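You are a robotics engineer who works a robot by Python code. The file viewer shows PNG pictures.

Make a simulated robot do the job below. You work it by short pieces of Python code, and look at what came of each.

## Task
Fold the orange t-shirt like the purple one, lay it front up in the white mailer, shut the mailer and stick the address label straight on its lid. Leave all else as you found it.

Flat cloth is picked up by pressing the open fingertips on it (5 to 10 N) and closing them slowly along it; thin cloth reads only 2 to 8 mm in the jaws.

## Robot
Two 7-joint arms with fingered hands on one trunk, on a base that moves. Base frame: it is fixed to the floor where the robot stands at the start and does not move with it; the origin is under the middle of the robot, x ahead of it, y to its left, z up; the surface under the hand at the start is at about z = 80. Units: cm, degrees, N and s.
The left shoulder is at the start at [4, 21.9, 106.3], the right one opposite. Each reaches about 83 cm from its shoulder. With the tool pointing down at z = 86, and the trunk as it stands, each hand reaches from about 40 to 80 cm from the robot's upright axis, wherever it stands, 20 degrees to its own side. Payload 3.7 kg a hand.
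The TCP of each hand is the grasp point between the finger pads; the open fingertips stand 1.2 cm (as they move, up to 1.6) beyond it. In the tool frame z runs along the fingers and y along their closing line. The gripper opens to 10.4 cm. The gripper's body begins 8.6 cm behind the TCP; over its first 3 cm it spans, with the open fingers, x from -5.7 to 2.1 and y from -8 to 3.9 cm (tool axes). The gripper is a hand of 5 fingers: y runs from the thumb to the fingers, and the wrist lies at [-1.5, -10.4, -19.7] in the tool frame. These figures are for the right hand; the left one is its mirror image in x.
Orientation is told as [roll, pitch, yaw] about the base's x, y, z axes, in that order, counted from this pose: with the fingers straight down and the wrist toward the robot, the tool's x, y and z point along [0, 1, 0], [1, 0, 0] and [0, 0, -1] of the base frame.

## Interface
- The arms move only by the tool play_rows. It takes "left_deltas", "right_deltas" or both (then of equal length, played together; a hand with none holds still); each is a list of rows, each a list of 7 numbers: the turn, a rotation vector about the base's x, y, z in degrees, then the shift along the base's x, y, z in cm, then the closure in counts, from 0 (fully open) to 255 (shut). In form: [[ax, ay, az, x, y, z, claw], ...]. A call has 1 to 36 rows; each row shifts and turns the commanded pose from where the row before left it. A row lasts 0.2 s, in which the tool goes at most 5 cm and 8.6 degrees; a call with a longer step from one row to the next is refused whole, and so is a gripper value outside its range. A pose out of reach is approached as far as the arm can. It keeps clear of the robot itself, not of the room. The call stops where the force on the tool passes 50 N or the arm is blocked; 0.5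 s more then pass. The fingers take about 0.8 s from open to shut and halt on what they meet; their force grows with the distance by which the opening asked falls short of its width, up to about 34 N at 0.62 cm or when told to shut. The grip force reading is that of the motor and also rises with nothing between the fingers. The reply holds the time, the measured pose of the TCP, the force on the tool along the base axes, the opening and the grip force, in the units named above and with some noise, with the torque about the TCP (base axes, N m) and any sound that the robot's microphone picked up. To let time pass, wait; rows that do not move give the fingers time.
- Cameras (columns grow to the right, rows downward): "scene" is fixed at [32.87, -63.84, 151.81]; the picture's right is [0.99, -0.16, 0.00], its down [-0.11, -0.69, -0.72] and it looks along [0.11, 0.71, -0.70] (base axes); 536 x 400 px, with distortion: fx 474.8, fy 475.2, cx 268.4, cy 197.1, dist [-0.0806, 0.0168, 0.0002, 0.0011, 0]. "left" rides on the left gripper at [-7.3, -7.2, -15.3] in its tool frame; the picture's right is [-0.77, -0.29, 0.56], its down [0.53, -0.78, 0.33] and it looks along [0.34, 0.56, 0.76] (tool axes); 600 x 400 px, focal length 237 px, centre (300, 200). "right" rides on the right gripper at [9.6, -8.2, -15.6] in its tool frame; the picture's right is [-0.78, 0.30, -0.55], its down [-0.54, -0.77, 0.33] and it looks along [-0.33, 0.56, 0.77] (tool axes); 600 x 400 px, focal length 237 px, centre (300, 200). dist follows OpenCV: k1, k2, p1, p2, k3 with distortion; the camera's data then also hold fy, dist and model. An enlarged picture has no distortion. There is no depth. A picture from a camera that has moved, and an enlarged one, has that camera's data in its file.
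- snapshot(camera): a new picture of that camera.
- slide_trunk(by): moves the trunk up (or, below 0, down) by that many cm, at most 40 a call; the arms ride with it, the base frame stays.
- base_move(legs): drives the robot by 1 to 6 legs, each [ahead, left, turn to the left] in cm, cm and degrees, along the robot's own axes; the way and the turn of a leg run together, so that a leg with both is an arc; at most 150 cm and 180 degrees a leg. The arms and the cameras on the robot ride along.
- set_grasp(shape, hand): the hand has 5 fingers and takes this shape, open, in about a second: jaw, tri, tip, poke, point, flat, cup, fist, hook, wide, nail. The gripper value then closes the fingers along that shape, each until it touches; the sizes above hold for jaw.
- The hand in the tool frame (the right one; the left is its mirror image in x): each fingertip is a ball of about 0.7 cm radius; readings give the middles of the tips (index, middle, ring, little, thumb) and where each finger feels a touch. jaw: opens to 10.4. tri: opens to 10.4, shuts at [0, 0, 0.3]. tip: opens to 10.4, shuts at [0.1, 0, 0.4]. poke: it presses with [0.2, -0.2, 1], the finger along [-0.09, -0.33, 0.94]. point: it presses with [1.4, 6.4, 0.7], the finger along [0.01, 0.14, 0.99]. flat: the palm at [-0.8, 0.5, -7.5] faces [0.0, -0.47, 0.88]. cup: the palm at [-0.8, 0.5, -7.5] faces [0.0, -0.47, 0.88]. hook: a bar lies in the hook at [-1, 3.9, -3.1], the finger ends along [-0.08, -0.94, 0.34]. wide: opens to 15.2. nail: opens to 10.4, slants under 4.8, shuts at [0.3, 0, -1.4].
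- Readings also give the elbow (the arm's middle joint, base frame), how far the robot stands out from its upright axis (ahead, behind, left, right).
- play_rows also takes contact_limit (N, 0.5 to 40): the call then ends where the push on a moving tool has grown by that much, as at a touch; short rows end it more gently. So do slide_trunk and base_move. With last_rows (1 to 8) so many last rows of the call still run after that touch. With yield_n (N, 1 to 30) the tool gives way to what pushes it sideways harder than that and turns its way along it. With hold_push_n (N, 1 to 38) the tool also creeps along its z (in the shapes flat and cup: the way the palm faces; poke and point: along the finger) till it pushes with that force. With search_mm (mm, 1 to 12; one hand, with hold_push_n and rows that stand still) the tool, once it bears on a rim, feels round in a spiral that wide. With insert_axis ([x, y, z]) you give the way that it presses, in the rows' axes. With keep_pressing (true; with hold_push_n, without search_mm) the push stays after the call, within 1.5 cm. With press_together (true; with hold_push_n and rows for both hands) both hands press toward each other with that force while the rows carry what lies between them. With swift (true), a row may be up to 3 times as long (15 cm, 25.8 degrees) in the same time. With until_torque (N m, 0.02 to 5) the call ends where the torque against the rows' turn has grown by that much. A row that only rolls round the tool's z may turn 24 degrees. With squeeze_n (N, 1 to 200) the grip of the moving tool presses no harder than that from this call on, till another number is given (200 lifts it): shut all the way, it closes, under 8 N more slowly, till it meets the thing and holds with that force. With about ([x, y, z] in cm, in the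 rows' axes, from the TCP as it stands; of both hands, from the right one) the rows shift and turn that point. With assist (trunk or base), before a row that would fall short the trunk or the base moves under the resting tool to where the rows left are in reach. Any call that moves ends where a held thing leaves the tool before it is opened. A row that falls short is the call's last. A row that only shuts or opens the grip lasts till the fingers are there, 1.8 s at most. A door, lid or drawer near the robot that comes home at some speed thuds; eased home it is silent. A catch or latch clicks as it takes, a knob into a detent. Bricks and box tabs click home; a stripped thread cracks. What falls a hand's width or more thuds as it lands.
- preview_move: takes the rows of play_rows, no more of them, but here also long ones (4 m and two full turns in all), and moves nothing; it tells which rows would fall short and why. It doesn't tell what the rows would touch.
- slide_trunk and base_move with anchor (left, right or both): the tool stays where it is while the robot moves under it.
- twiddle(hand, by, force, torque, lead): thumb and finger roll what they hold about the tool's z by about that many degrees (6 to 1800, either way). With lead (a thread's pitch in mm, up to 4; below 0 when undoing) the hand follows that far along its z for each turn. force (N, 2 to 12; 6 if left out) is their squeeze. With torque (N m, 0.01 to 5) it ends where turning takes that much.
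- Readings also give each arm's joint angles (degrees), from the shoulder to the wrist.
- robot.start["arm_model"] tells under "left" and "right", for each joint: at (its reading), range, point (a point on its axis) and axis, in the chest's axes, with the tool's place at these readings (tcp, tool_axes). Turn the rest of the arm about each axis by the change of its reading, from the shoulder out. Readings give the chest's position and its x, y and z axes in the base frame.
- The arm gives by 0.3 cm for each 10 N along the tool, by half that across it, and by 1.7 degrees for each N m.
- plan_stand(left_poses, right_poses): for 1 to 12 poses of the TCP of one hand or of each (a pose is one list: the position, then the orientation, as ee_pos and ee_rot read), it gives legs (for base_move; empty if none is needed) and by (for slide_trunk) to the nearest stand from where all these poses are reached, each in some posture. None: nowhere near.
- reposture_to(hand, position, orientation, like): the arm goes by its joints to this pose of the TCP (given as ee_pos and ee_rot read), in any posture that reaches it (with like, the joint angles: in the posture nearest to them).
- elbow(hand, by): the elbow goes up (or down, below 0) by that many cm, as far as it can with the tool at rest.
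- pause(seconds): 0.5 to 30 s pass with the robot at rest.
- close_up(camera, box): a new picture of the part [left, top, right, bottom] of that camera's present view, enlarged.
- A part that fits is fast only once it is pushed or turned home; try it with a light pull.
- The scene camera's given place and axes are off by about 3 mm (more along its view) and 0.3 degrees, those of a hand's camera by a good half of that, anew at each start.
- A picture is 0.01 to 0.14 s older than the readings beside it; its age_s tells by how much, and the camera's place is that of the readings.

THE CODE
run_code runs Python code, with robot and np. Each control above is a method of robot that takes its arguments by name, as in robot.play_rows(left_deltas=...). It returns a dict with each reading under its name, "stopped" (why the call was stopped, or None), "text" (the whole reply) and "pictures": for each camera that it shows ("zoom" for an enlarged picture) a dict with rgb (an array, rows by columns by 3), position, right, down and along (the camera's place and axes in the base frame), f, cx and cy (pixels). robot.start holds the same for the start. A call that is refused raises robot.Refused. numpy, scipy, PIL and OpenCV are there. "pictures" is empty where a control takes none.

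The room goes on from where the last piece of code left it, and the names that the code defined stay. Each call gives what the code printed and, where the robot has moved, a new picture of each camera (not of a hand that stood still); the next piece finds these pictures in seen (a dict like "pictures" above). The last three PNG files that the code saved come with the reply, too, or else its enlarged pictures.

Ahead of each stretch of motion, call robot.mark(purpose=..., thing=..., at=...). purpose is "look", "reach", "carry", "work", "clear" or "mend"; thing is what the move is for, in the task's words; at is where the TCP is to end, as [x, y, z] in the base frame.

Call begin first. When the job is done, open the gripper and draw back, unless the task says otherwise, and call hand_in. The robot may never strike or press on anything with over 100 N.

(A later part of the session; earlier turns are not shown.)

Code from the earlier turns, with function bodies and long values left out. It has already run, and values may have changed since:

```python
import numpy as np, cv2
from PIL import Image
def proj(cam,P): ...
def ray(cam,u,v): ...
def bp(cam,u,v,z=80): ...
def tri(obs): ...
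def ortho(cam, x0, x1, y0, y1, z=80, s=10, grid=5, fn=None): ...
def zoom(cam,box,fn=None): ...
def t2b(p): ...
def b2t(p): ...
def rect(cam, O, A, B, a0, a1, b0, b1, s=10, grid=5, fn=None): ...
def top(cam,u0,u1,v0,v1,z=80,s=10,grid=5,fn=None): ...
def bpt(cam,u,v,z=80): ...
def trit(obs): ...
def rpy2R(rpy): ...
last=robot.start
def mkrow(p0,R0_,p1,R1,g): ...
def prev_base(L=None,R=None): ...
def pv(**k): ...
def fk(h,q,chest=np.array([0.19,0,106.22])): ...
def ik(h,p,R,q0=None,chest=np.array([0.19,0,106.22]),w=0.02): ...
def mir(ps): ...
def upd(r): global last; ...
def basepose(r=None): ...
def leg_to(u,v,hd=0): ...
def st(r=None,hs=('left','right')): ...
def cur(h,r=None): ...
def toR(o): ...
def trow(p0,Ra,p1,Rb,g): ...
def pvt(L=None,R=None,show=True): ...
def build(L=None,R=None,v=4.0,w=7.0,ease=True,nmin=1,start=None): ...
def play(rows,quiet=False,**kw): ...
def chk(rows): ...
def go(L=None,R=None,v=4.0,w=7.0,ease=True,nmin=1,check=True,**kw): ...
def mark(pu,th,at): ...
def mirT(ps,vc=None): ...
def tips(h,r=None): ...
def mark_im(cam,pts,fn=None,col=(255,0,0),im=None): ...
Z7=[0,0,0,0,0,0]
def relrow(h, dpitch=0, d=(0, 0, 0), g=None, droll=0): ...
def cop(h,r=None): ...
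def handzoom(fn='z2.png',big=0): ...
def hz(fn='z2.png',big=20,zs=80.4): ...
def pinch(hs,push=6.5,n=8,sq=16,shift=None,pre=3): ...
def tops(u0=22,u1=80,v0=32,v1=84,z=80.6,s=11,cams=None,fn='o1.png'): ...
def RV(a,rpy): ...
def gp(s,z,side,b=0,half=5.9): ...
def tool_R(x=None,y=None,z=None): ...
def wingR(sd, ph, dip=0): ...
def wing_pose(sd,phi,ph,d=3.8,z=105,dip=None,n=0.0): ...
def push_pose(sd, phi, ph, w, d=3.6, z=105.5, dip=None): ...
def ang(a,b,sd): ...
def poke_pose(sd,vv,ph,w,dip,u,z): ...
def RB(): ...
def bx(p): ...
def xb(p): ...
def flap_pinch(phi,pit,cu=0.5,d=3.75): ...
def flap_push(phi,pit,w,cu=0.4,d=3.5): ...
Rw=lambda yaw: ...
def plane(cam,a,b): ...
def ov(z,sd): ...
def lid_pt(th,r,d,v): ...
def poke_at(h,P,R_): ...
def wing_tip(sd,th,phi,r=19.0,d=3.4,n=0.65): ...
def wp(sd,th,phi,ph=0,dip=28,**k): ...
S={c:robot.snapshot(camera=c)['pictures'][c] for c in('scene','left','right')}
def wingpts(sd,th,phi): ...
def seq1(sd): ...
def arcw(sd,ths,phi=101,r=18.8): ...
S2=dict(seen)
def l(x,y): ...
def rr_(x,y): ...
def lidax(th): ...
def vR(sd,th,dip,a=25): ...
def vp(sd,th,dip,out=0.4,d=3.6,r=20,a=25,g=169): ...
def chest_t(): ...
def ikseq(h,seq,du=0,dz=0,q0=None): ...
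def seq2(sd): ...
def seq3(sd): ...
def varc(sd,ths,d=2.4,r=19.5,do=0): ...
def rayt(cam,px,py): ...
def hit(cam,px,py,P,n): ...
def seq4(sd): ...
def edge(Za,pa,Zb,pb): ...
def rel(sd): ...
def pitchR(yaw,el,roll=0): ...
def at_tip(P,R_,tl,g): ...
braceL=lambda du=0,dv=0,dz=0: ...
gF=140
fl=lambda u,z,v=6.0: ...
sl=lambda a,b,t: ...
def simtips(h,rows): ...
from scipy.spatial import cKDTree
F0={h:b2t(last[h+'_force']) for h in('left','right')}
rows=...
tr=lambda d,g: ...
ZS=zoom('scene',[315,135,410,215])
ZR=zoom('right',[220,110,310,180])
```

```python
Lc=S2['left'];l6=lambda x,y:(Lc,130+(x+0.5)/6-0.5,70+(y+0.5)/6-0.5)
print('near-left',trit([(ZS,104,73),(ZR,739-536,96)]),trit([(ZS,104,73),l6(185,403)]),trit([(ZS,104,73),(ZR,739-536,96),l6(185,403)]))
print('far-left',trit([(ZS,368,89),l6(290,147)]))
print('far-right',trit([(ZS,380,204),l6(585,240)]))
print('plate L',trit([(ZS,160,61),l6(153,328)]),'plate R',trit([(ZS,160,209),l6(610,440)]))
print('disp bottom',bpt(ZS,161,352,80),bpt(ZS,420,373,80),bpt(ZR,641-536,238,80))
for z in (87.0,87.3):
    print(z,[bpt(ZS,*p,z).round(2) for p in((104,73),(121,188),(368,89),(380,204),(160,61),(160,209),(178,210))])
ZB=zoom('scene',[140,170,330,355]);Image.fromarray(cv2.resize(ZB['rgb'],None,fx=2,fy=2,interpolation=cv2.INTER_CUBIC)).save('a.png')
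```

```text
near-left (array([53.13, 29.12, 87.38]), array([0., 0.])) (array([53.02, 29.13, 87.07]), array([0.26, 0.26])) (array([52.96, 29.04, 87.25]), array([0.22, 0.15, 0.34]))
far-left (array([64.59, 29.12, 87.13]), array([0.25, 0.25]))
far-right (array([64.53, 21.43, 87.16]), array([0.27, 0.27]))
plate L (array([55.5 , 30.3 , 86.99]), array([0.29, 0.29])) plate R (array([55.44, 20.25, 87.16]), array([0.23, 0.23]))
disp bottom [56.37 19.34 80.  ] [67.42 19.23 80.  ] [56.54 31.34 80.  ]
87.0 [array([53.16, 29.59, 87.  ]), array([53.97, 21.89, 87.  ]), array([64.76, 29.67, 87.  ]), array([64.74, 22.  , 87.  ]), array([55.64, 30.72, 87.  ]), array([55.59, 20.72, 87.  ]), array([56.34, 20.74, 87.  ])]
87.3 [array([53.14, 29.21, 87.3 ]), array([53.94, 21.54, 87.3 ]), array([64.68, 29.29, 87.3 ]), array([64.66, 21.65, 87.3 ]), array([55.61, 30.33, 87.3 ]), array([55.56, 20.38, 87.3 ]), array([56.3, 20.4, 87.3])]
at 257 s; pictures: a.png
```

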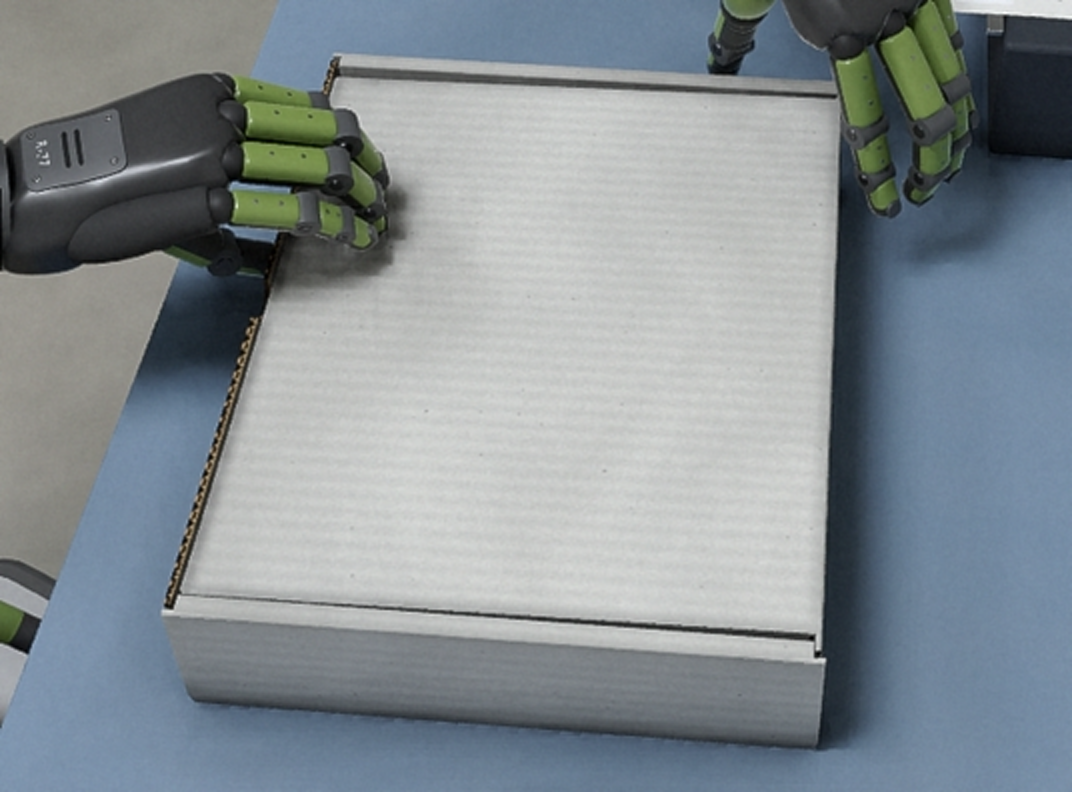

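```python
RLb=pitchR(0,50);gL=180
PG=np.array([54.35,25.3,87.75])
RP=pitchR(62,3)
pL,R0=cur('left');pR,R1=cur('right')
Ls=[(pL+[0.3,0.3,4.5],R0,10),([46.5,19,95],sl(R0,RLb,0.35),120),([47.5,24.5,92],sl(R0,RLb,0.9),gL),(PG+[-3.2,0,0.3],RLb,gL)]
Rs_=[(pR+[-0.3,0,3.5],R1,gF),([26.5,0,94],sl(R1,RP,0.3),170),([29,-10,95],sl(R1,RP,0.75),220),([31,-17,94],RP,250)]
rows=build(Ls,Rs_,v=3.2)
pts=[bx([u,v,86.3]) for u in np.arange(-24.8,0.4,.5) for v in np.arange(-15.5,15.6,.5)]
pts+=[bx([u,sd*15.5,z]) for u in np.arange(-24.6,0.1,.5) for z in (82,83,84,85) for sd in(1,-1)]+[bx([u,v,z]) for u in(0.2,-24.7) for v in np.arange(-15.5,15.6,.5) for z in (82,83,84,85)]
pts+=[[u,v,87.25] for u in np.arange(53.1,65,.4) for v in np.arange(21.5,29.3,.4)]+[[u,v,87.1] for u in np.arange(55.5,68,.5) for v in np.arange(19,31.5,.5)]+[[56.3,v,z] for z in np.arange(80,87,.5) for v in np.arange(19,31.5,.5)]
KD=cKDTree(np.array(pts))
for h in('left','right'): print(h,KD.query(simtips(h,rows[h+'_deltas']))[0].min(1).round(1))
print(chk(rows))
later=[(PG,RLb),(PG+[2.3,0,9],RLb),([36,1.4,97],RLb),([33,1.4,88.6],pitchR(0,42))]
ikseq('left',Ls+later);pvt(L=Ls+later)
laterR=[([41,1.4,87.3],RP)]
ikseq('right',Rs_+laterR);pvt(R=Rs_+laterR)
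```

```text
left [1.5 3.4 5.  6.8 8.  8.4 8.5 8.6 8.4 7.7 6.8 5.  3.  2.2]
right [1.8 1.8 2.8 4.5 5.9 6.6 7.1 7.5 7.8 8.  8.1 7.9 7.6 7.6]
(False, 'right hand would fall short: row 4, 5, 6, 7, 8, 9, 10, 11, 12, 13, 14 (row 4: joint 5 at its end (1 is at the shoulder); short by 2.0 cm and 3.0 degrees; another posture of the arm reaches the last pose; with assist the robot looks for a place from which the rows are in reach)')
left [47.6 14.6 89.8] [ 63.  30. -50.  74.  66. -69. -11.] 0.0 0.0 elbow [ 15.7  36.1 102.5]
left [46.5 19.  95. ] [ 51.  42. -40.  98.  51. -60.   8.] 0.05 0.3 elbow [ 10.   41.9 100.3]
left [47.5 24.5 92. ] [ 17.  25. -10. 106.   8. -37.  18.] 0.06 0.6 elbow [ 0.4 34.7 87.3]
left [51.2 25.3 88. ] [ 17.  15.  -6.  92.  -2. -22.  18.] 0.03 0.2 elbow [ 1.  29.8 85.7]
left [54.4 25.3 87.8] [ 23.  14.  -7.  84.  -2. -19.  18.] 0.02 0.0 elbow [ 3.8 29.1 86.7]
left [56.6 25.3 96.8] [ 33.  17. -10.  87.   3. -31.  16.] 0.01 0.1 elbow [ 8.1 30.4 89.8]
left [36.   1.4 97. ] [  4. -13. -33. 122. -46. -50.  25.] 0.08 0.5 elbow [-6.4 13.7 83.8]
left [33.   1.4 88.6] [ -6. -11. -33. 120. -49. -48.  30.] 0.01 0.1 elbow [-11.5  14.7  83.4]
left hand would fall short: row 8 (row 8: the arm would meet the other arm; short by 3.3 cm and 3.0 degrees; the last pose is in reach with the trunk moved by -5.0 cm; with assist the robot looks for a place from which the rows are in reach)
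--
right [24.7  6.6 88.9] [  41.   22.  -87.  129.  152.   79. -103.] 0.01 0.1 elbow [  9.9 -32.2  91.8]
right [26.5  0.  94. ] [ 116.   23. -144.  138.  164.   63.  -45.] 0.65 6.2 elbow [ 17.4 -33.3 125.8]
right [ 29 -10  95] [ 128.   45. -147.  122.  164.    3.  -60.] 0.93 7.8 elbow [  9.3 -43.8 127.2]
right [ 31 -17  94] [ 130.   48. -147.  112.  138.  -23.  -40.] 0.06 0.6 elbow [  7.9 -44.8 127.5]
right [41.   1.4 87.3] [ 108.   12. -136.   80.  144.  -16.  -32.] 0.06 0.2 elbow [ 20.1 -27.4 122.6]
right hand would fall short: row 2, 3, 4, 5 (row 2: joint 5 at its end (1 is at the shoulder); short by 5.6 cm and 11.0 degrees; another posture of the arm reaches the last pose; with assist the robot looks for a place from which the rows are in reach)
--
at 257 s; pictures: scene
```

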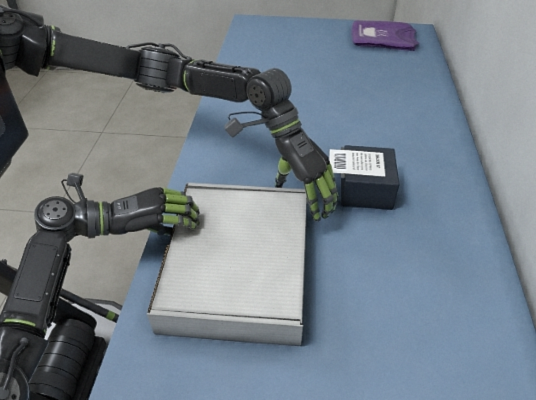

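```python
opts={
'a':[(pR+[0,0,3.5],R1,gF),([28.5,-3,93],pitchR(35,45,5),170),([31,-12,93],pitchR(55,45,0),220),([33,-17,94],pitchR(62,20),250)],
'b':[(pR+[0,0,3.5],R1,gF),([28.5,-3,93],pitchR(20,38,5),170),([31,-12,93],pitchR(25,30,0),220),([33,-18,94],pitchR(35,15),250)],
'c':[(pR+[0,0,3.5],R1,gF),([29,-3,93],pitchR(20,38,12),170),([32,-12,93],pitchR(30,30,20),220),([34,-18,94],pitchR(45,10,20),250)],
}
for k,o in opts.items():
    print(k,chk(build(None,o,v=3.2)))
    for RPx in (pitchR(62,3),pitchR(45,3,6)):
        rows=build(None,o+[([40,-3,91],RPx),([41,1.4,87.3],RPx)],v=3.2);print('   ',len(rows['right_deltas']),chk(rows))
    ikseq('right',o+[([41,1.4,87.3],pitchR(55,3))])
```

```text
a (True, 'every row is in reach')
    20 (True, 'every row is in reach')
    20 (True, 'every row is in reach')
right [25.   6.6 88.9] [  42.   22.  -86.  128.  152.   78. -103.] 0.01 0.1 elbow [ 10.  -32.2  91.9]
right [28.5 -3.  93. ] [ 49.  52. -81. 134. 157.  41. -95.] 0.06 0.4 elbow [  5.9 -46.1 100.9]
right [ 31 -12  93] [ 44.  68. -66. 119. 161.  -5. -96.] 0.08 0.6 elbow [ -0.2 -50.9 105.2]
right [ 33 -17  94] [ 76.  67. -83. 109. 116. -34. -40.] 0.12 1.2 elbow [  3.6 -50.6 111.1]
right [41.   1.4 87.3] [ 83.  24. -95.  83.  82. -42.   6.] 0.07 0.7 elbow [ 19.5 -33.1 110.8]
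b (False, 'right hand would fall short: row 5, 6, 7, 8, 9, 10, 11, 12 (row 5: joint 5 at its end (1 is at the shoulder); short by 1.7 cm and 0.0 degrees; another posture of the arm reaches the last pose; with assist the robot looks for a place from which the rows are in reach)')
    19 (False, 'right hand would fall short: row 5, 6, 7, 8, 9, 10, 11, 12, 13, 14, 15, 16 (row 5: joint 5 at its end (1 is at the shoulder); short by 1.9 cm and 0.0 degrees; another posture of the arm reaches the last pose; with assist the robot looks for a place from which the rows are in reach)')
    19 (False, 'right hand would fall short: row 5, 6, 7, 8, 9, 10, 11, 12, 13, 14, 15, 16 (row 5: joint 5 at its end (1 is at the shoulder); short by 1.9 cm and 0.0 degrees; another posture of the arm reaches the last pose; with assist the robot looks for a place from which the rows are in reach)')
right [25.   6.6 88.9] [  42.   22.  -86.  128.  152.   78. -103.] 0.01 0.1 elbow [ 10.  -32.2  91.9]
right [28.5 -3.  93. ] [  50.   42.  -81.  138.  164.   70. -100.] 0.11 1.0 elbow [  9.  -42.   98.5]
right [ 31 -12  93] [ 105.   54. -136.  136.  164.   53.  -67.] 0.4 3.7 elbow [  9.3 -47.  118. ]
right [ 33 -18  94] [ 122.   61. -147.  121.  164.   11.  -65.] 1.33 11.0 elbow [  4.7 -49.3 121.7]
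right [41.   1.4 87.3] [ 113.    7. -146.   84.  164.   -8.  -39.] 0.08 0.5 elbow [ 19.6 -24.7 125.4]
c (True, 'every row is in reach')
    20 (True, 'every row is in reach')
    20 (True, 'every row is in reach')
right [25.   6.6 88.9] [  42.   22.  -86.  128.  152.   78. -103.] 0.01 0.1 elbow [ 10.  -32.2  91.9]
right [29 -3 93] [ 56.  47. -87. 136. 164.  59. -89.] 0.13 1.2 elbow [  9.  -44.2 101.7]
right [ 32 -12  93] [  89.   66. -114.  122.  164.   11.  -65.] 0.12 1.2 elbow [  4.3 -50.4 113.4]
right [ 34 -18  94] [ 117.   56. -137.  101.  155.  -28.  -44.] 0.05 0.4 elbow [  7.5 -47.5 121.9]
right [41.   1.4 87.3] [ 113.    7. -144.   83.  157.   -9.  -33.] 0.05 0.4 elbow [ 19.7 -25.  125.1]
at 257 s; pictures: scene
```

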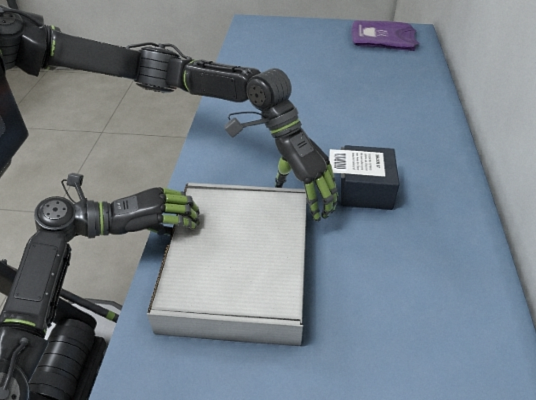

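```python
Rs_=[(pR+[0,0,3.5],R1,gF),([28,-3,93],pitchR(35,45,5),170),([30,-12,93],pitchR(55,45,0),220),([31,-17,94],pitchR(62,25),250)]
rows=build(Ls,Rs_,v=3.2)
for h in('left','right'): print(h,KD.query(simtips(h,rows[h+'_deltas']))[0].min(1).round(1))
mark('reach','address label',Ls[-1][0])
go(L=Ls,R=Rs_,v=3.2)
for h in F0: print(h);print(tips(h).round(2),b2t(last[h+'_elbow']))
ZS=zoom('scene',[280,125,410,222]);ZL=zoom('left',[170,110,410,320])
Image.fromarray(np.hstack([ZS['rgb'],ZL['rgb'][:396]])).save('a.png')
```

```text
left [1.5 3.3 4.9 6.6 7.9 8.3 8.4 8.5 8.4 7.8 7.1 5.9 4.3 2.8 2.2]
right [1.6 1.5 2.2 3.5 4.5 4.9 5.  5.1 5.3 5.4 5.6 5.9 6.6 7.5 7.9]
t 261.0 stopped None base [-14.1  -0.2   0.2] chest z 114.29
left pos [51.11 25.3  88.02] rpy [  0.3 -49.9  -0.2] F [-0.6  0.9  0. ] w 3.02 gf 0.0 q [ 20  25 -18  92 -18 -24  46]
right pos [ 30.96 -16.92  93.84] rpy [  0.5 -24.2  62.1] F [ 0.4  0.6 -1.4] w 0.25 gf 0.1 q [ 69  71 -78 114 116 -30 -41]
left
[[52.89 24.65 89.5 ]
 [52.8  26.38 89.37]
 [52.62 28.16 89.65]
 [51.83 29.61 90.72]
 [49.78 25.27 86.09]] [ 1.37 34.55 87.6 ]
right
[[ 30.88 -15.9   93.79]
 [ 32.38 -16.64  93.84]
 [ 33.75 -17.5   94.19]
 [ 34.77 -18.52  95.29]
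 [ 30.66 -17.65  93.16]] [  1.26 -51.54 110.42]
at 261 s; pictures: scene, right, left, a.png
```

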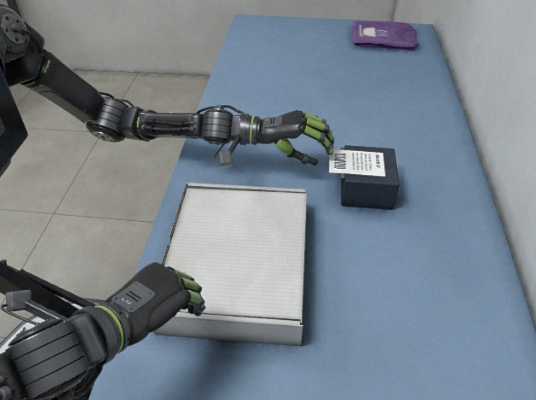

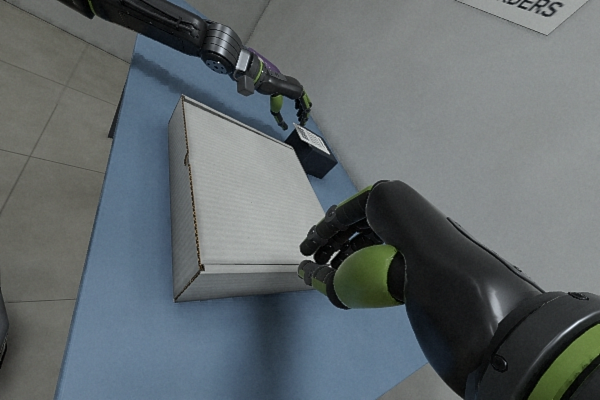

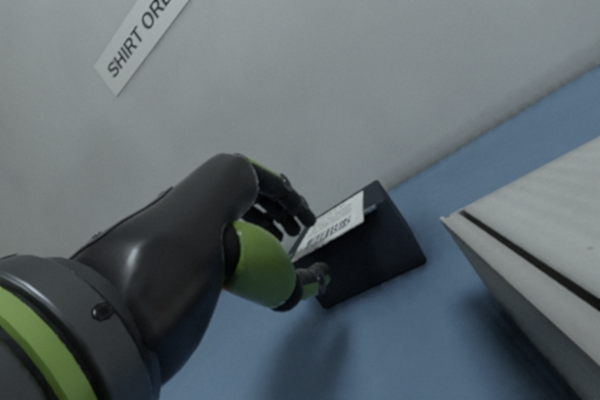

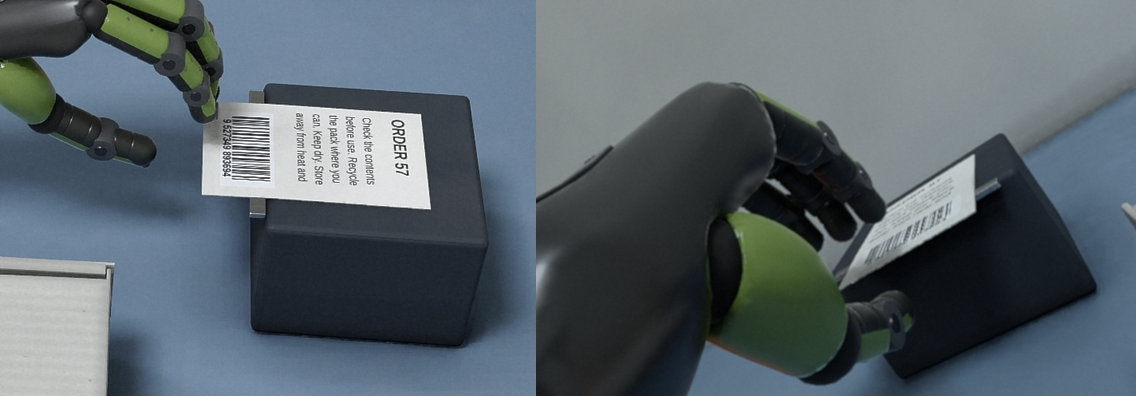

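```python
print('near-right',trit([(ZS,202,195),(ZL,975-536,212)]))
print('near-left',trit([(ZS,219,103),(ZL,840-536,290)]))
print('far-right',trit([(ZS,431,209),(ZL,974-536,155)]))
print('plate R',trit([(ZS,251,214),(ZL,997-536,179)]))
print('thumb',trit([(ZS,142,152),(ZL,895-536,305)]),'index',trit([(ZS,204,108),(ZL,870-536,207)]))
T=tips('left')
a=mark_im(ZS,T);b=mark_im(ZL,T)
Image.fromarray(np.hstack([a,b[:396]])).save('a.png')
# box pose
ZB=zoom('scene',[140,170,330,355]);Image.fromarray(cv2.resize(ZB['rgb'],None,fx=2,fy=2,interpolation=cv2.INTER_CUBIC)).save('b.png')
```

```text
near-right (array([53.12, 21.34, 87.09]), array([0.29, 0.29]))
near-left (array([54.02, 29.35, 86.82]), array([0.25, 0.25]))
far-right (array([64.62, 21.38, 87.11]), array([0.33, 0.33]))
plate R (array([55.58, 20.06, 87.18]), array([0.27, 0.27]))
thumb (array([50.02, 25.4 , 86.35]), array([0.23, 0.23])) index (array([53.01, 25.05, 89.73]), array([0.31, 0.31]))
at 261 s; pictures: a.png, b.png
```

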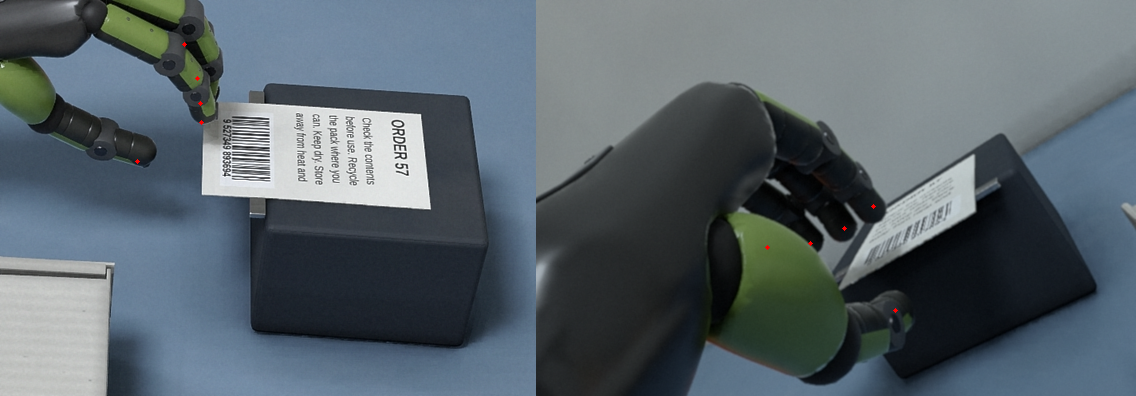

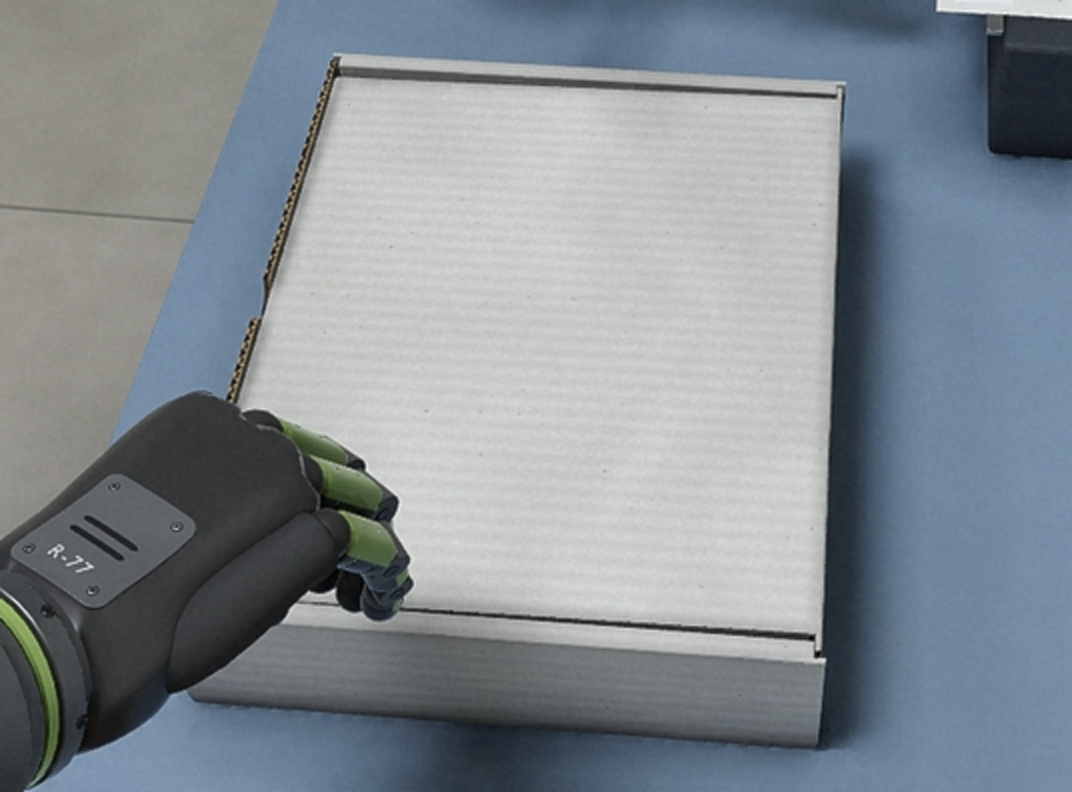

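```python
PG=np.array([54.15,25.25,87.4])
F0={h:b2t(last[h+'_force']) for h in('left','right')}
mark('reach','address label',PG)
go(L=[(PG+[-1.7,0,0.1],RLb,185),(PG,RLb,200)],v=1.0)
play({'left_deltas':[Z7+[g] for g in(220,240,255,255)]},squeeze_n=8)
print((b2t(last['left_force'])-F0['left']).round(1),last['left_fingertips']);print(tips('left').round(2))
ZS=zoom('scene',[295,125,405,207]);ZL=zoom('left',[230,150,400,300])
Image.fromarray(np.hstack([ZS['rgb'],ZL['rgb'][:396]])).save('a.png')
```

```text
t 262.4 stopped None base [-14.1  -0.2   0.2] chest z 114.29
left pos [54.17 25.23 87.35] rpy [ -0.4 -49.9   0.3] F [-0.8  0.7 -0.1] w 2.26 gf 0.1 q [ 25  22 -18  84 -18 -20  45]
t 264.3 stopped None base [-14.1  -0.2   0.2] chest z 114.27
left pos [54.1  25.25 87.65] rpy [ -0.1 -50.2   0. ] F [-0.6  1.2  3.6] w 0.0 gf 6.5 q [ 25  22 -18  84 -18 -20  45]
  > left_touch: [[-0.62, 0.3, 0.73], [1.2, 0.41, 0.92], [2.83, 0.08, 0.45], -, [-0.17, -0.65, -0.82]]
[0.  0.3 3.6] [[-0.65, 0.7, 0.48], [1.11, 0.74, 0.38], [2.67, 0.51, 0.1], [4.32, 0.25, -1.22], [0.07, -0.8, 0.29]]
[[54.91 24.6  87.88]
 [54.87 26.36 87.97]
 [54.51 27.92 87.97]
 [53.33 29.58 88.62]
 [53.81 25.32 86.85]]
at 264 s; pictures: scene, left, a.png
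```

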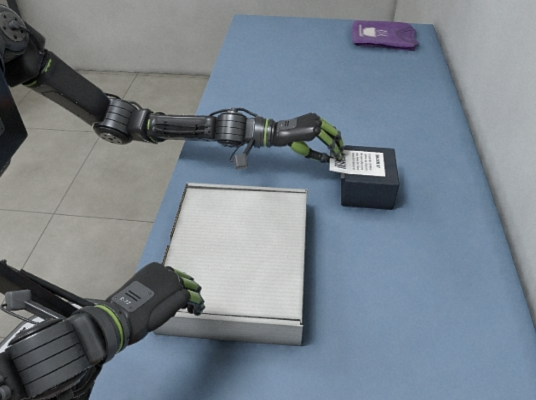

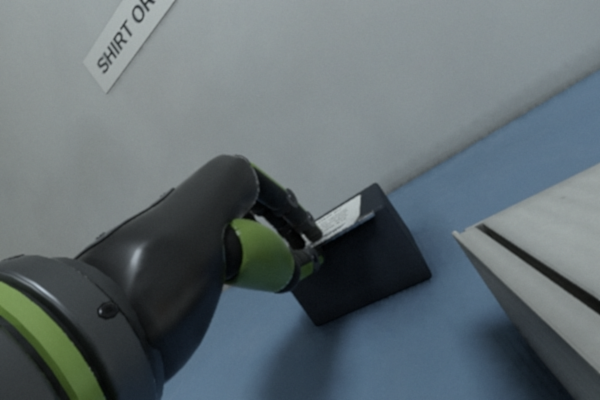

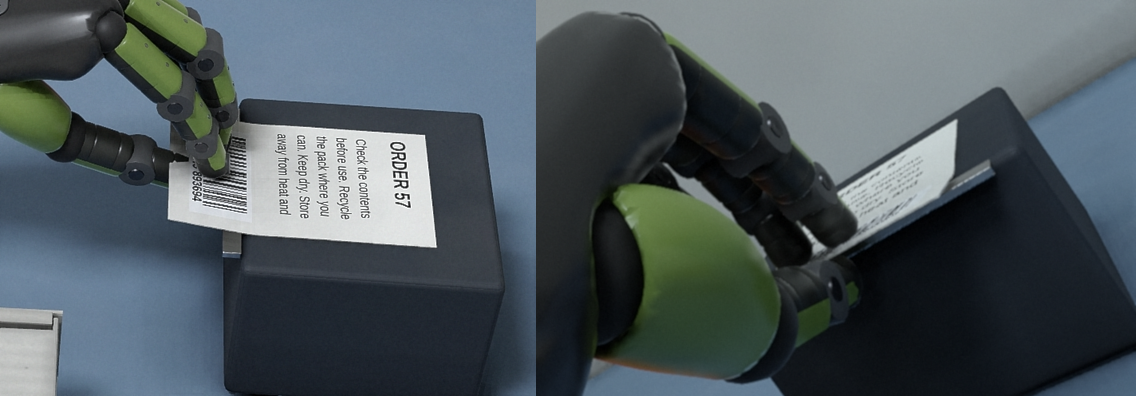

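```python
mark('carry','address label',PG+[0.7,0,2.6])
play({'left_deltas':[tr(d,255) for d in([0.05,0,0.25],[0.1,0,0.35],[0.1,0,0.4],[0.15,0,0.5],[0.15,0,0.5],[0.15,0,0.5])]},squeeze_n=10)
print((b2t(last['left_force'])-F0['left']).round(1),last['left_fingertips']);print(tips('left').round(2))
ZS=zoom('scene',[295,120,405,202]);ZL=zoom('left',[230,150,400,300])
Image.fromarray(np.hstack([ZS['rgb'],ZL['rgb'][:396]])).save('a.png')
```

```text
t 265.8 stopped None base [-14.1  -0.2   0.2] chest z 114.27
left pos [54.88 25.24 89.81] rpy [ -0.4 -49.8   0.4] F [ 0.2  0.9 -0.2] w 0.06 gf 10.2 q [ 28  24 -20  85 -14 -24  44]
  > left_touch: [[-0.61, 0.13, 0.37], [0.94, 0.04, 0.27], -, -, [0.03, 0.05, 0.18]]
[ 0.8  0.  -0.2] [[-0.61, 0.63, 0.33], [1.16, 0.63, 0.32], [2.78, 0.05, -0.06], [4.32, 0.25, -1.22], [-0.05, -0.53, 0.22]]
[[55.54 24.63 90.08]
 [55.53 26.4  90.08]
 [54.86 28.02 89.87]
 [54.1  29.56 90.77]
 [54.71 25.19 89.26]]
at 266 s; pictures: scene, left, a.png
```

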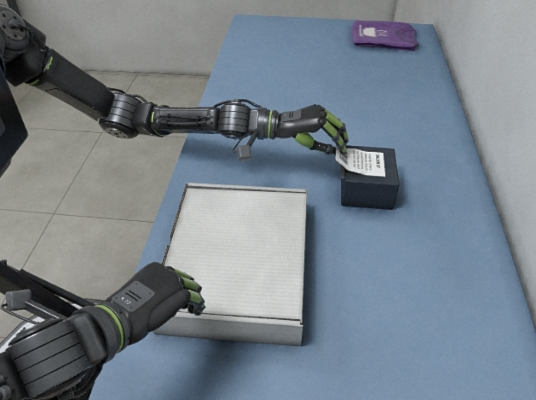

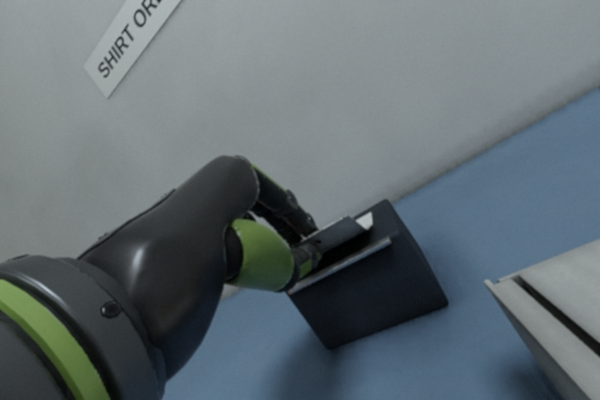

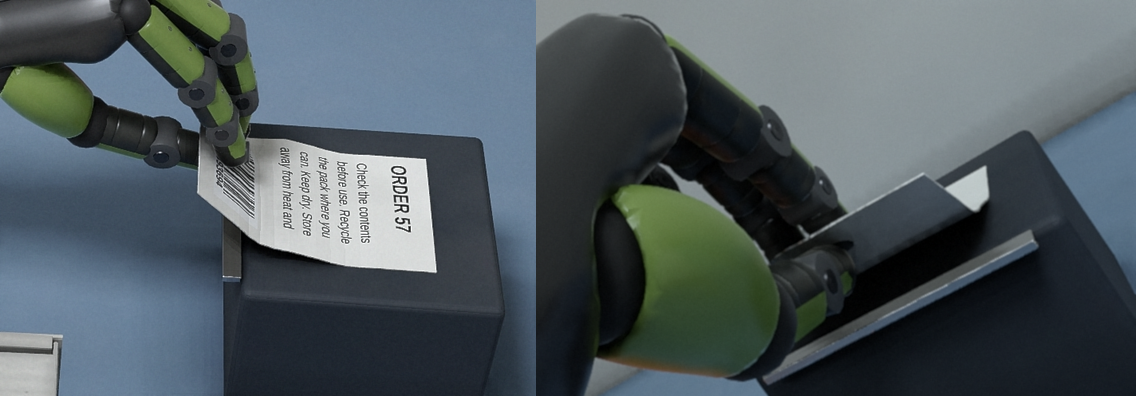

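```python
mark('carry','address label',PG+[2.2,0,11.5])
play({'left_deltas':[tr(d,255) for d in([0.2,0,0.5],[0.25,0,0.7],[0.3,0,0.8],[0.3,0,0.8],[0.3,0,0.8],[0.3,0,0.9],[0.2,0,1.0],[0.1,0,1.2],[0,0,1.3],[-0.2,0,0.9])]})
print((b2t(last['left_force'])-F0['left']).round(1),last['left_fingertips']);print(tips('left').round(2))
ZS=zoom('scene',[295,90,425,210]);ZL=zoom('left',[230,150,440,330])
Image.fromarray(np.hstack([ZS['rgb'],ZL['rgb'][:396]])).save('a.png')
```

```text
t 268.3 stopped None base [-14.1  -0.2   0.2] chest z 114.22
left pos [56.62 25.22 98.74] rpy [ -0.3 -49.8   0.3] F [-0.6  1.  -0.3] w 0.0 gf 10.0 q [ 39  30 -26  89  -3 -35  41]
  > left_touch: [[-0.48, 0.16, 0.43], [0.9, 0.17, 0.35], -, -, [-0.05, 0.13, 0.23]]
[ 0.1  0.1 -0.3] [[-0.61, 0.63, 0.33], [1.11, 0.77, 0.39], [2.74, 0.17, -0.15], [4.32, 0.25, -1.22], [-0.05, -0.53, 0.22]]
[[57.27 24.61 99.01]
 [57.41 26.33 99.07]
 [56.61 27.96 98.96]
 [55.84 29.54 99.7 ]
 [56.44 25.17 98.19]]
at 268 s; pictures: scene, left, a.png
```

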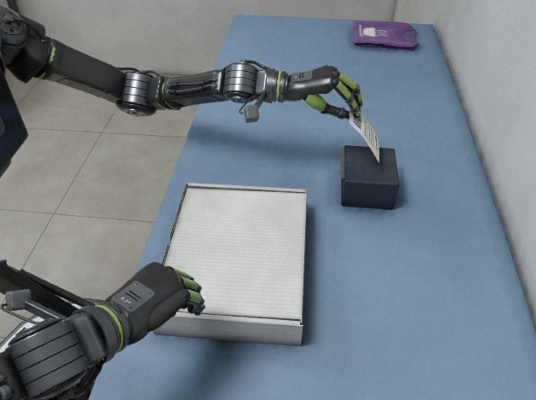

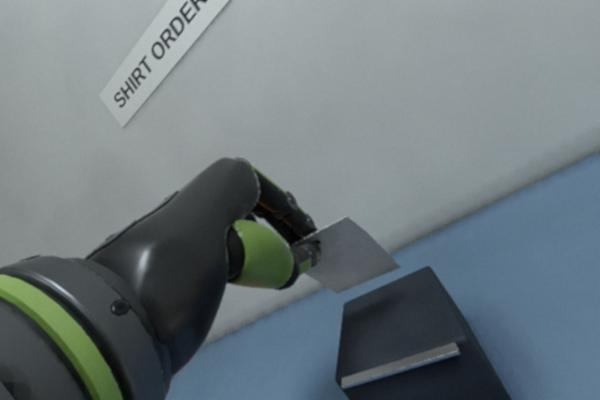

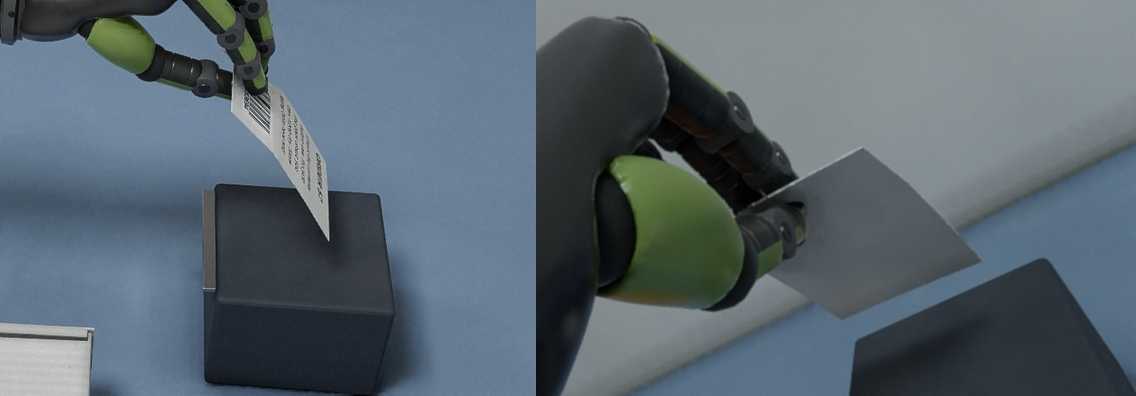

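```python
ZS=zoom('scene',[340,100,410,170]);ZL=zoom('left',[290,205,410,300])
Image.fromarray(np.hstack([cv2.resize(ZS['rgb'],None,fx=1.5,fy=1.5),cv2.resize(ZL['rgb'][:396],None,fx=1.5,fy=1.5)])).save('a.png')
b2=lambda x,y:(ZB,(x+0.5)/2-0.5,(y+0.5)/2-0.5)
C_=[bpt(*b2(*p),86.25) for p in((334,53),(846,82),(825,659),(163,610))]
print(np.round(C_,2))
for i in range(4): d=C_[(i+1)%4]-C_[i];print(np.degrees(np.arctan2(d[1],d[0])).round(2))
print('bottom',bpt(*b2(190,700),80),bpt(*b2(819,746),80))
```

```text
[[ 24.16  16.66  86.25]
 [ 48.95  17.2   86.25]
 [ 49.59 -13.84  86.25]
 [ 24.83 -14.36  86.25]]
1.23
-88.82
-178.78
91.24
bottom [ 24.82 -14.53  80.  ] [ 49.67 -13.91  80.  ]
at 268 s; pictures: a.png
```

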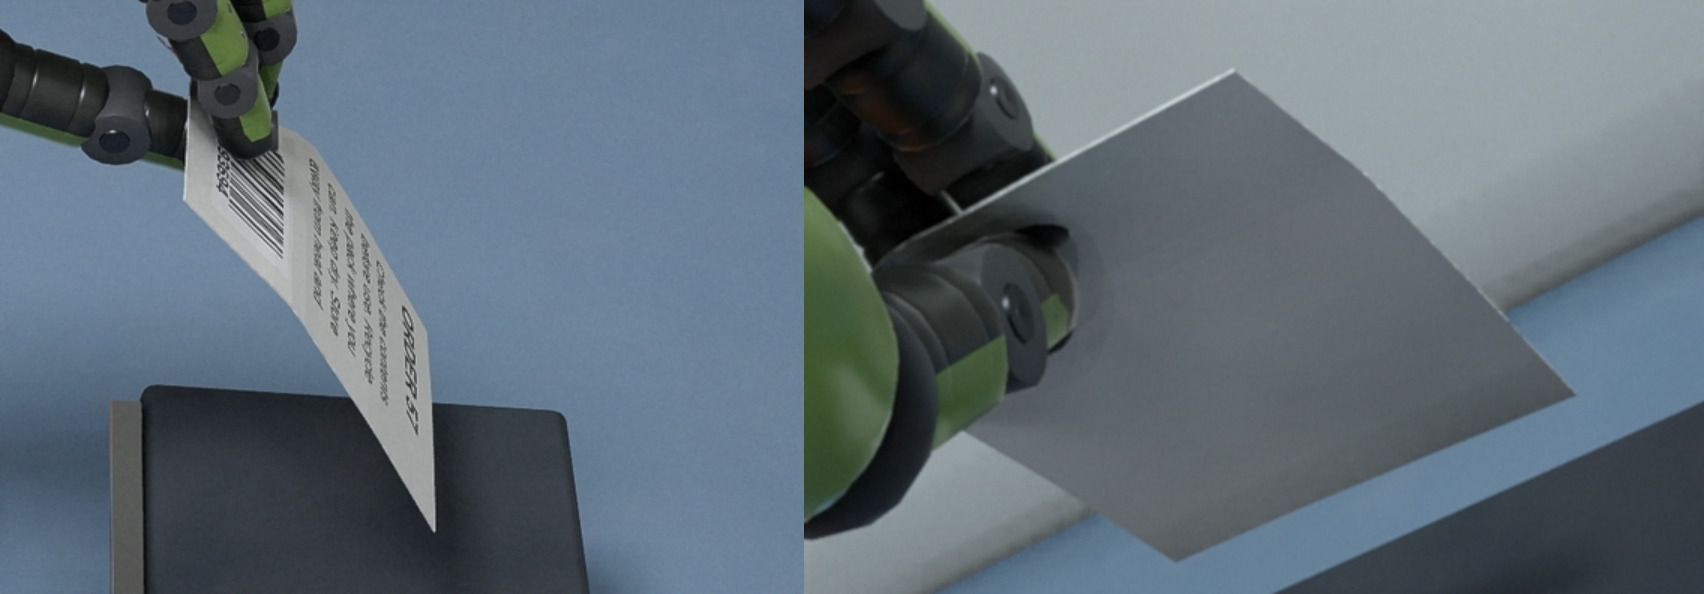

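```python
s15=lambda x,y:(ZS,(x+0.5)/1.5-0.5,(y+0.5)/1.5-0.5);l15=lambda x,y:(ZL,(x-804+0.5)/1.5-0.5,(y+0.5)/1.5-0.5)
NR=trit([s15(183,200),l15(1234,68)]);FR=trit([s15(435,532),l15(1576,395)]);FLc=trit([s15(428,335),l15(1176,562)]);MR=trit([s15(300,315),l15(1365,175)])
print(NR,FR,FLc,MR,sep='\n')
d=FLc[0]-FR[0];print('far edge',d,np.linalg.norm(d),np.degrees(np.arctan2(-d[0],d[1])),np.degrees(np.arctan2(d[2],d[1])))
d=FR[0]-NR[0];print('right edge',d,np.linalg.norm(d))
print(cur('left')[0])
```

```text
(array([55.78, 21.26, 99.66]), array([0.32, 0.32]))
(array([62.72, 21.34, 90.61]), array([0.31, 0.31]))
(array([63.06, 28.96, 90.74]), array([0.28, 0.28]))
(array([58.75, 21.29, 96.77]), array([0.26, 0.26]))
far edge [0.34 7.62 0.12] 7.628355909605321 -2.525186950924563 0.937095741614304
right edge [ 6.94  0.08 -9.05] 11.406365869401474
[56.62 25.22 98.74]
at 268 s; pictures: none, as the robot has not moved
```

```python
RLc=pitchR(2.3,50)
LC=np.mean(C_,0);print(LC)
hov=np.array([36.3,1.3,95.3])
lay=[([34.9,1.3,92.1],RLc),([33.9,1.28,90.1],pitchR(2.3,48)),([33.15,1.25,88.4],pitchR(2.3,46))]
pvt(L=[([47,15,99],RLc),(hov,RLc)]+lay)
mark('carry','address label',hov)
go(L=[([47,15,99],RLc,255),([37.5,2.6,97],RLc,255),(hov,RLc,255)],v=3.0)
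print(b2t(last['left_elbow']))
ZS=zoom('scene',[170,160,320,300]);ZL=zoom('left',[270,195,430,310])
Image.fromarray(np.hstack([cv2.resize(ZS['rgb'],None,fx=1.5,fy=1.5),cv2.resize(ZL['rgb'][:396],None,fx=1.5,fy=1.5)])).save('a.png')
```

```text
[36.88  1.41 86.25]
every row is in reach
--
t 271.8 stopped None base [-14.1  -0.2   0.2] chest z 114.22
left pos [36.25  1.32 95.35] rpy [  0.1 -50.2   2.1] F [-1.   0.9  0.3] w 0.08 gf 9.9 q [ 24  10 -55 119 -47 -75  56]
  > left_touch: [[-0.64, -0.01, 0.24], [0.81, 0.23, 0.37], -, -, [-0.18, -0.02, 0.31]]
[ 3.53 25.61 85.9 ]
at 272 s; pictures: scene, left, a.png
```

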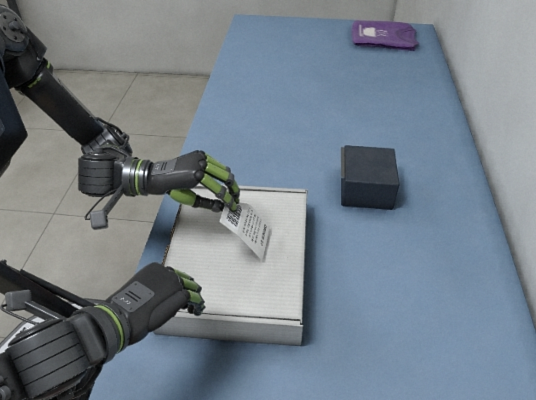

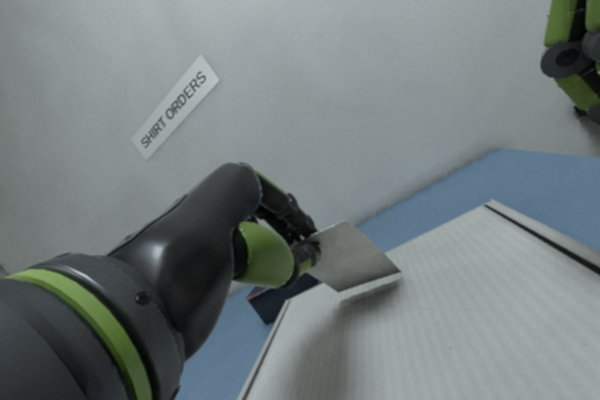

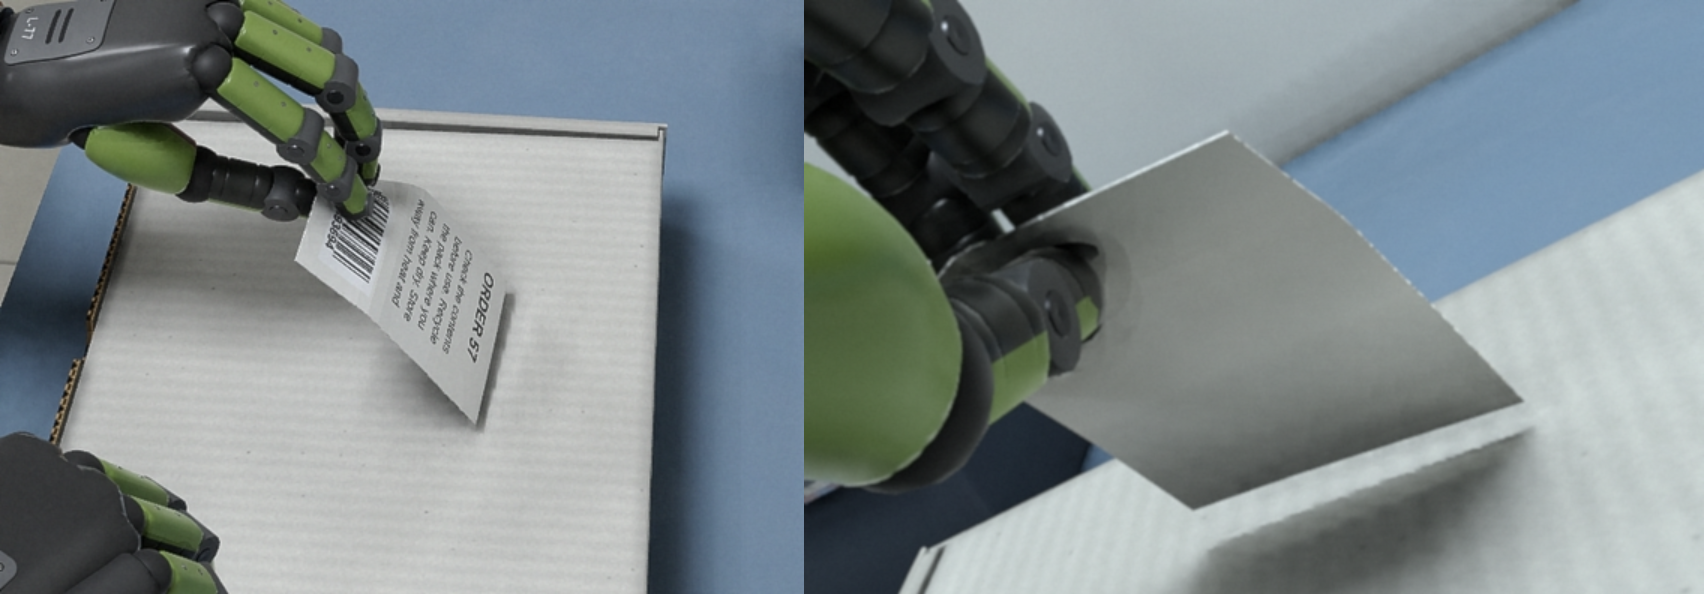

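```python
NR=trit([s15(294,261),l15(1227,131)]);FR=trit([s15(475,424),l15(1524,401)]);FLc=trit([s15(506,274),l15(1194,510)])
print(NR,FR,FLc,sep='\n')
d=FLc[0]-FR[0];print('far edge',d,np.linalg.norm(d),np.degrees(np.arctan2(-d[0],d[1])),np.degrees(np.arctan2(d[2],d[1])))
d=FR[0]-NR[0];print('right edge',d,np.linalg.norm(d),np.degrees(np.arctan2(d[1],np.hypot(d[0],d[2]))))
for z in (87.0,87.3): 
    a=bpt(*s15(475,424),z);b=bpt(*s15(506,274),z);print(a,b,np.degrees(np.arctan2(-(b-a)[0],(b-a)[1])))
print(bpt(*s15(666,124),86.25))
```

```text
(array([35.15, -2.7 , 96.03]), array([0.23, 0.23]))
(array([41.9 , -2.53, 86.83]), array([0.23, 0.23]))
(array([42.42,  5.13, 87.41]), array([0.38, 0.38]))
far edge [0.52 7.65 0.58] 7.692607816608214 -3.897515229065282 4.355526260202584
right edge [ 6.75  0.18 -9.21] 11.41476029434025 0.8905195866022226
[41.94 -2.38 87.  ] [42.35  6.02 87.  ] -2.7720472233129954
[41.97 -2.61 87.3 ] [42.38  5.75 87.3 ] -2.7720472233130455
[48.9  17.17 86.25]
at 272 s; pictures: none, as the robot has not moved
```

```python
mark('carry','address label',[34.8,1.35,91.4])
go(L=[([36.55,1.38,94.3],RLc,255),([35.7,1.36,93.0],RLc,255),([34.8,1.35,91.4],RLc,255)],v=0.7)
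ZS=zoom('scene',[170,160,320,300]);ZL=zoom('left',[270,180,430,300])
Image.fromarray(np.hstack([cv2.resize(ZS['rgb'],None,fx=1.5,fy=1.5),cv2.resize(ZL['rgb'][:396],None,fx=1.5,fy=1.5)])).save('a.png')
```

```text
t 273.9 stopped None base [-14.1  -0.2   0.2] chest z 114.22
left pos [34.82  1.39 91.38] rpy [  0.  -50.2   2.2] F [-0.8  0.4  0. ] w 0.08 gf 10.0 q [ 19  12 -57 117 -53 -71  62]
  > left_touch: [[-0.64, 0.01, 0.19], [0.77, 0.15, 0.26], -, -, [-0.2, -0.05, 0.33]]
at 274 s; pictures: scene, left, a.png
```

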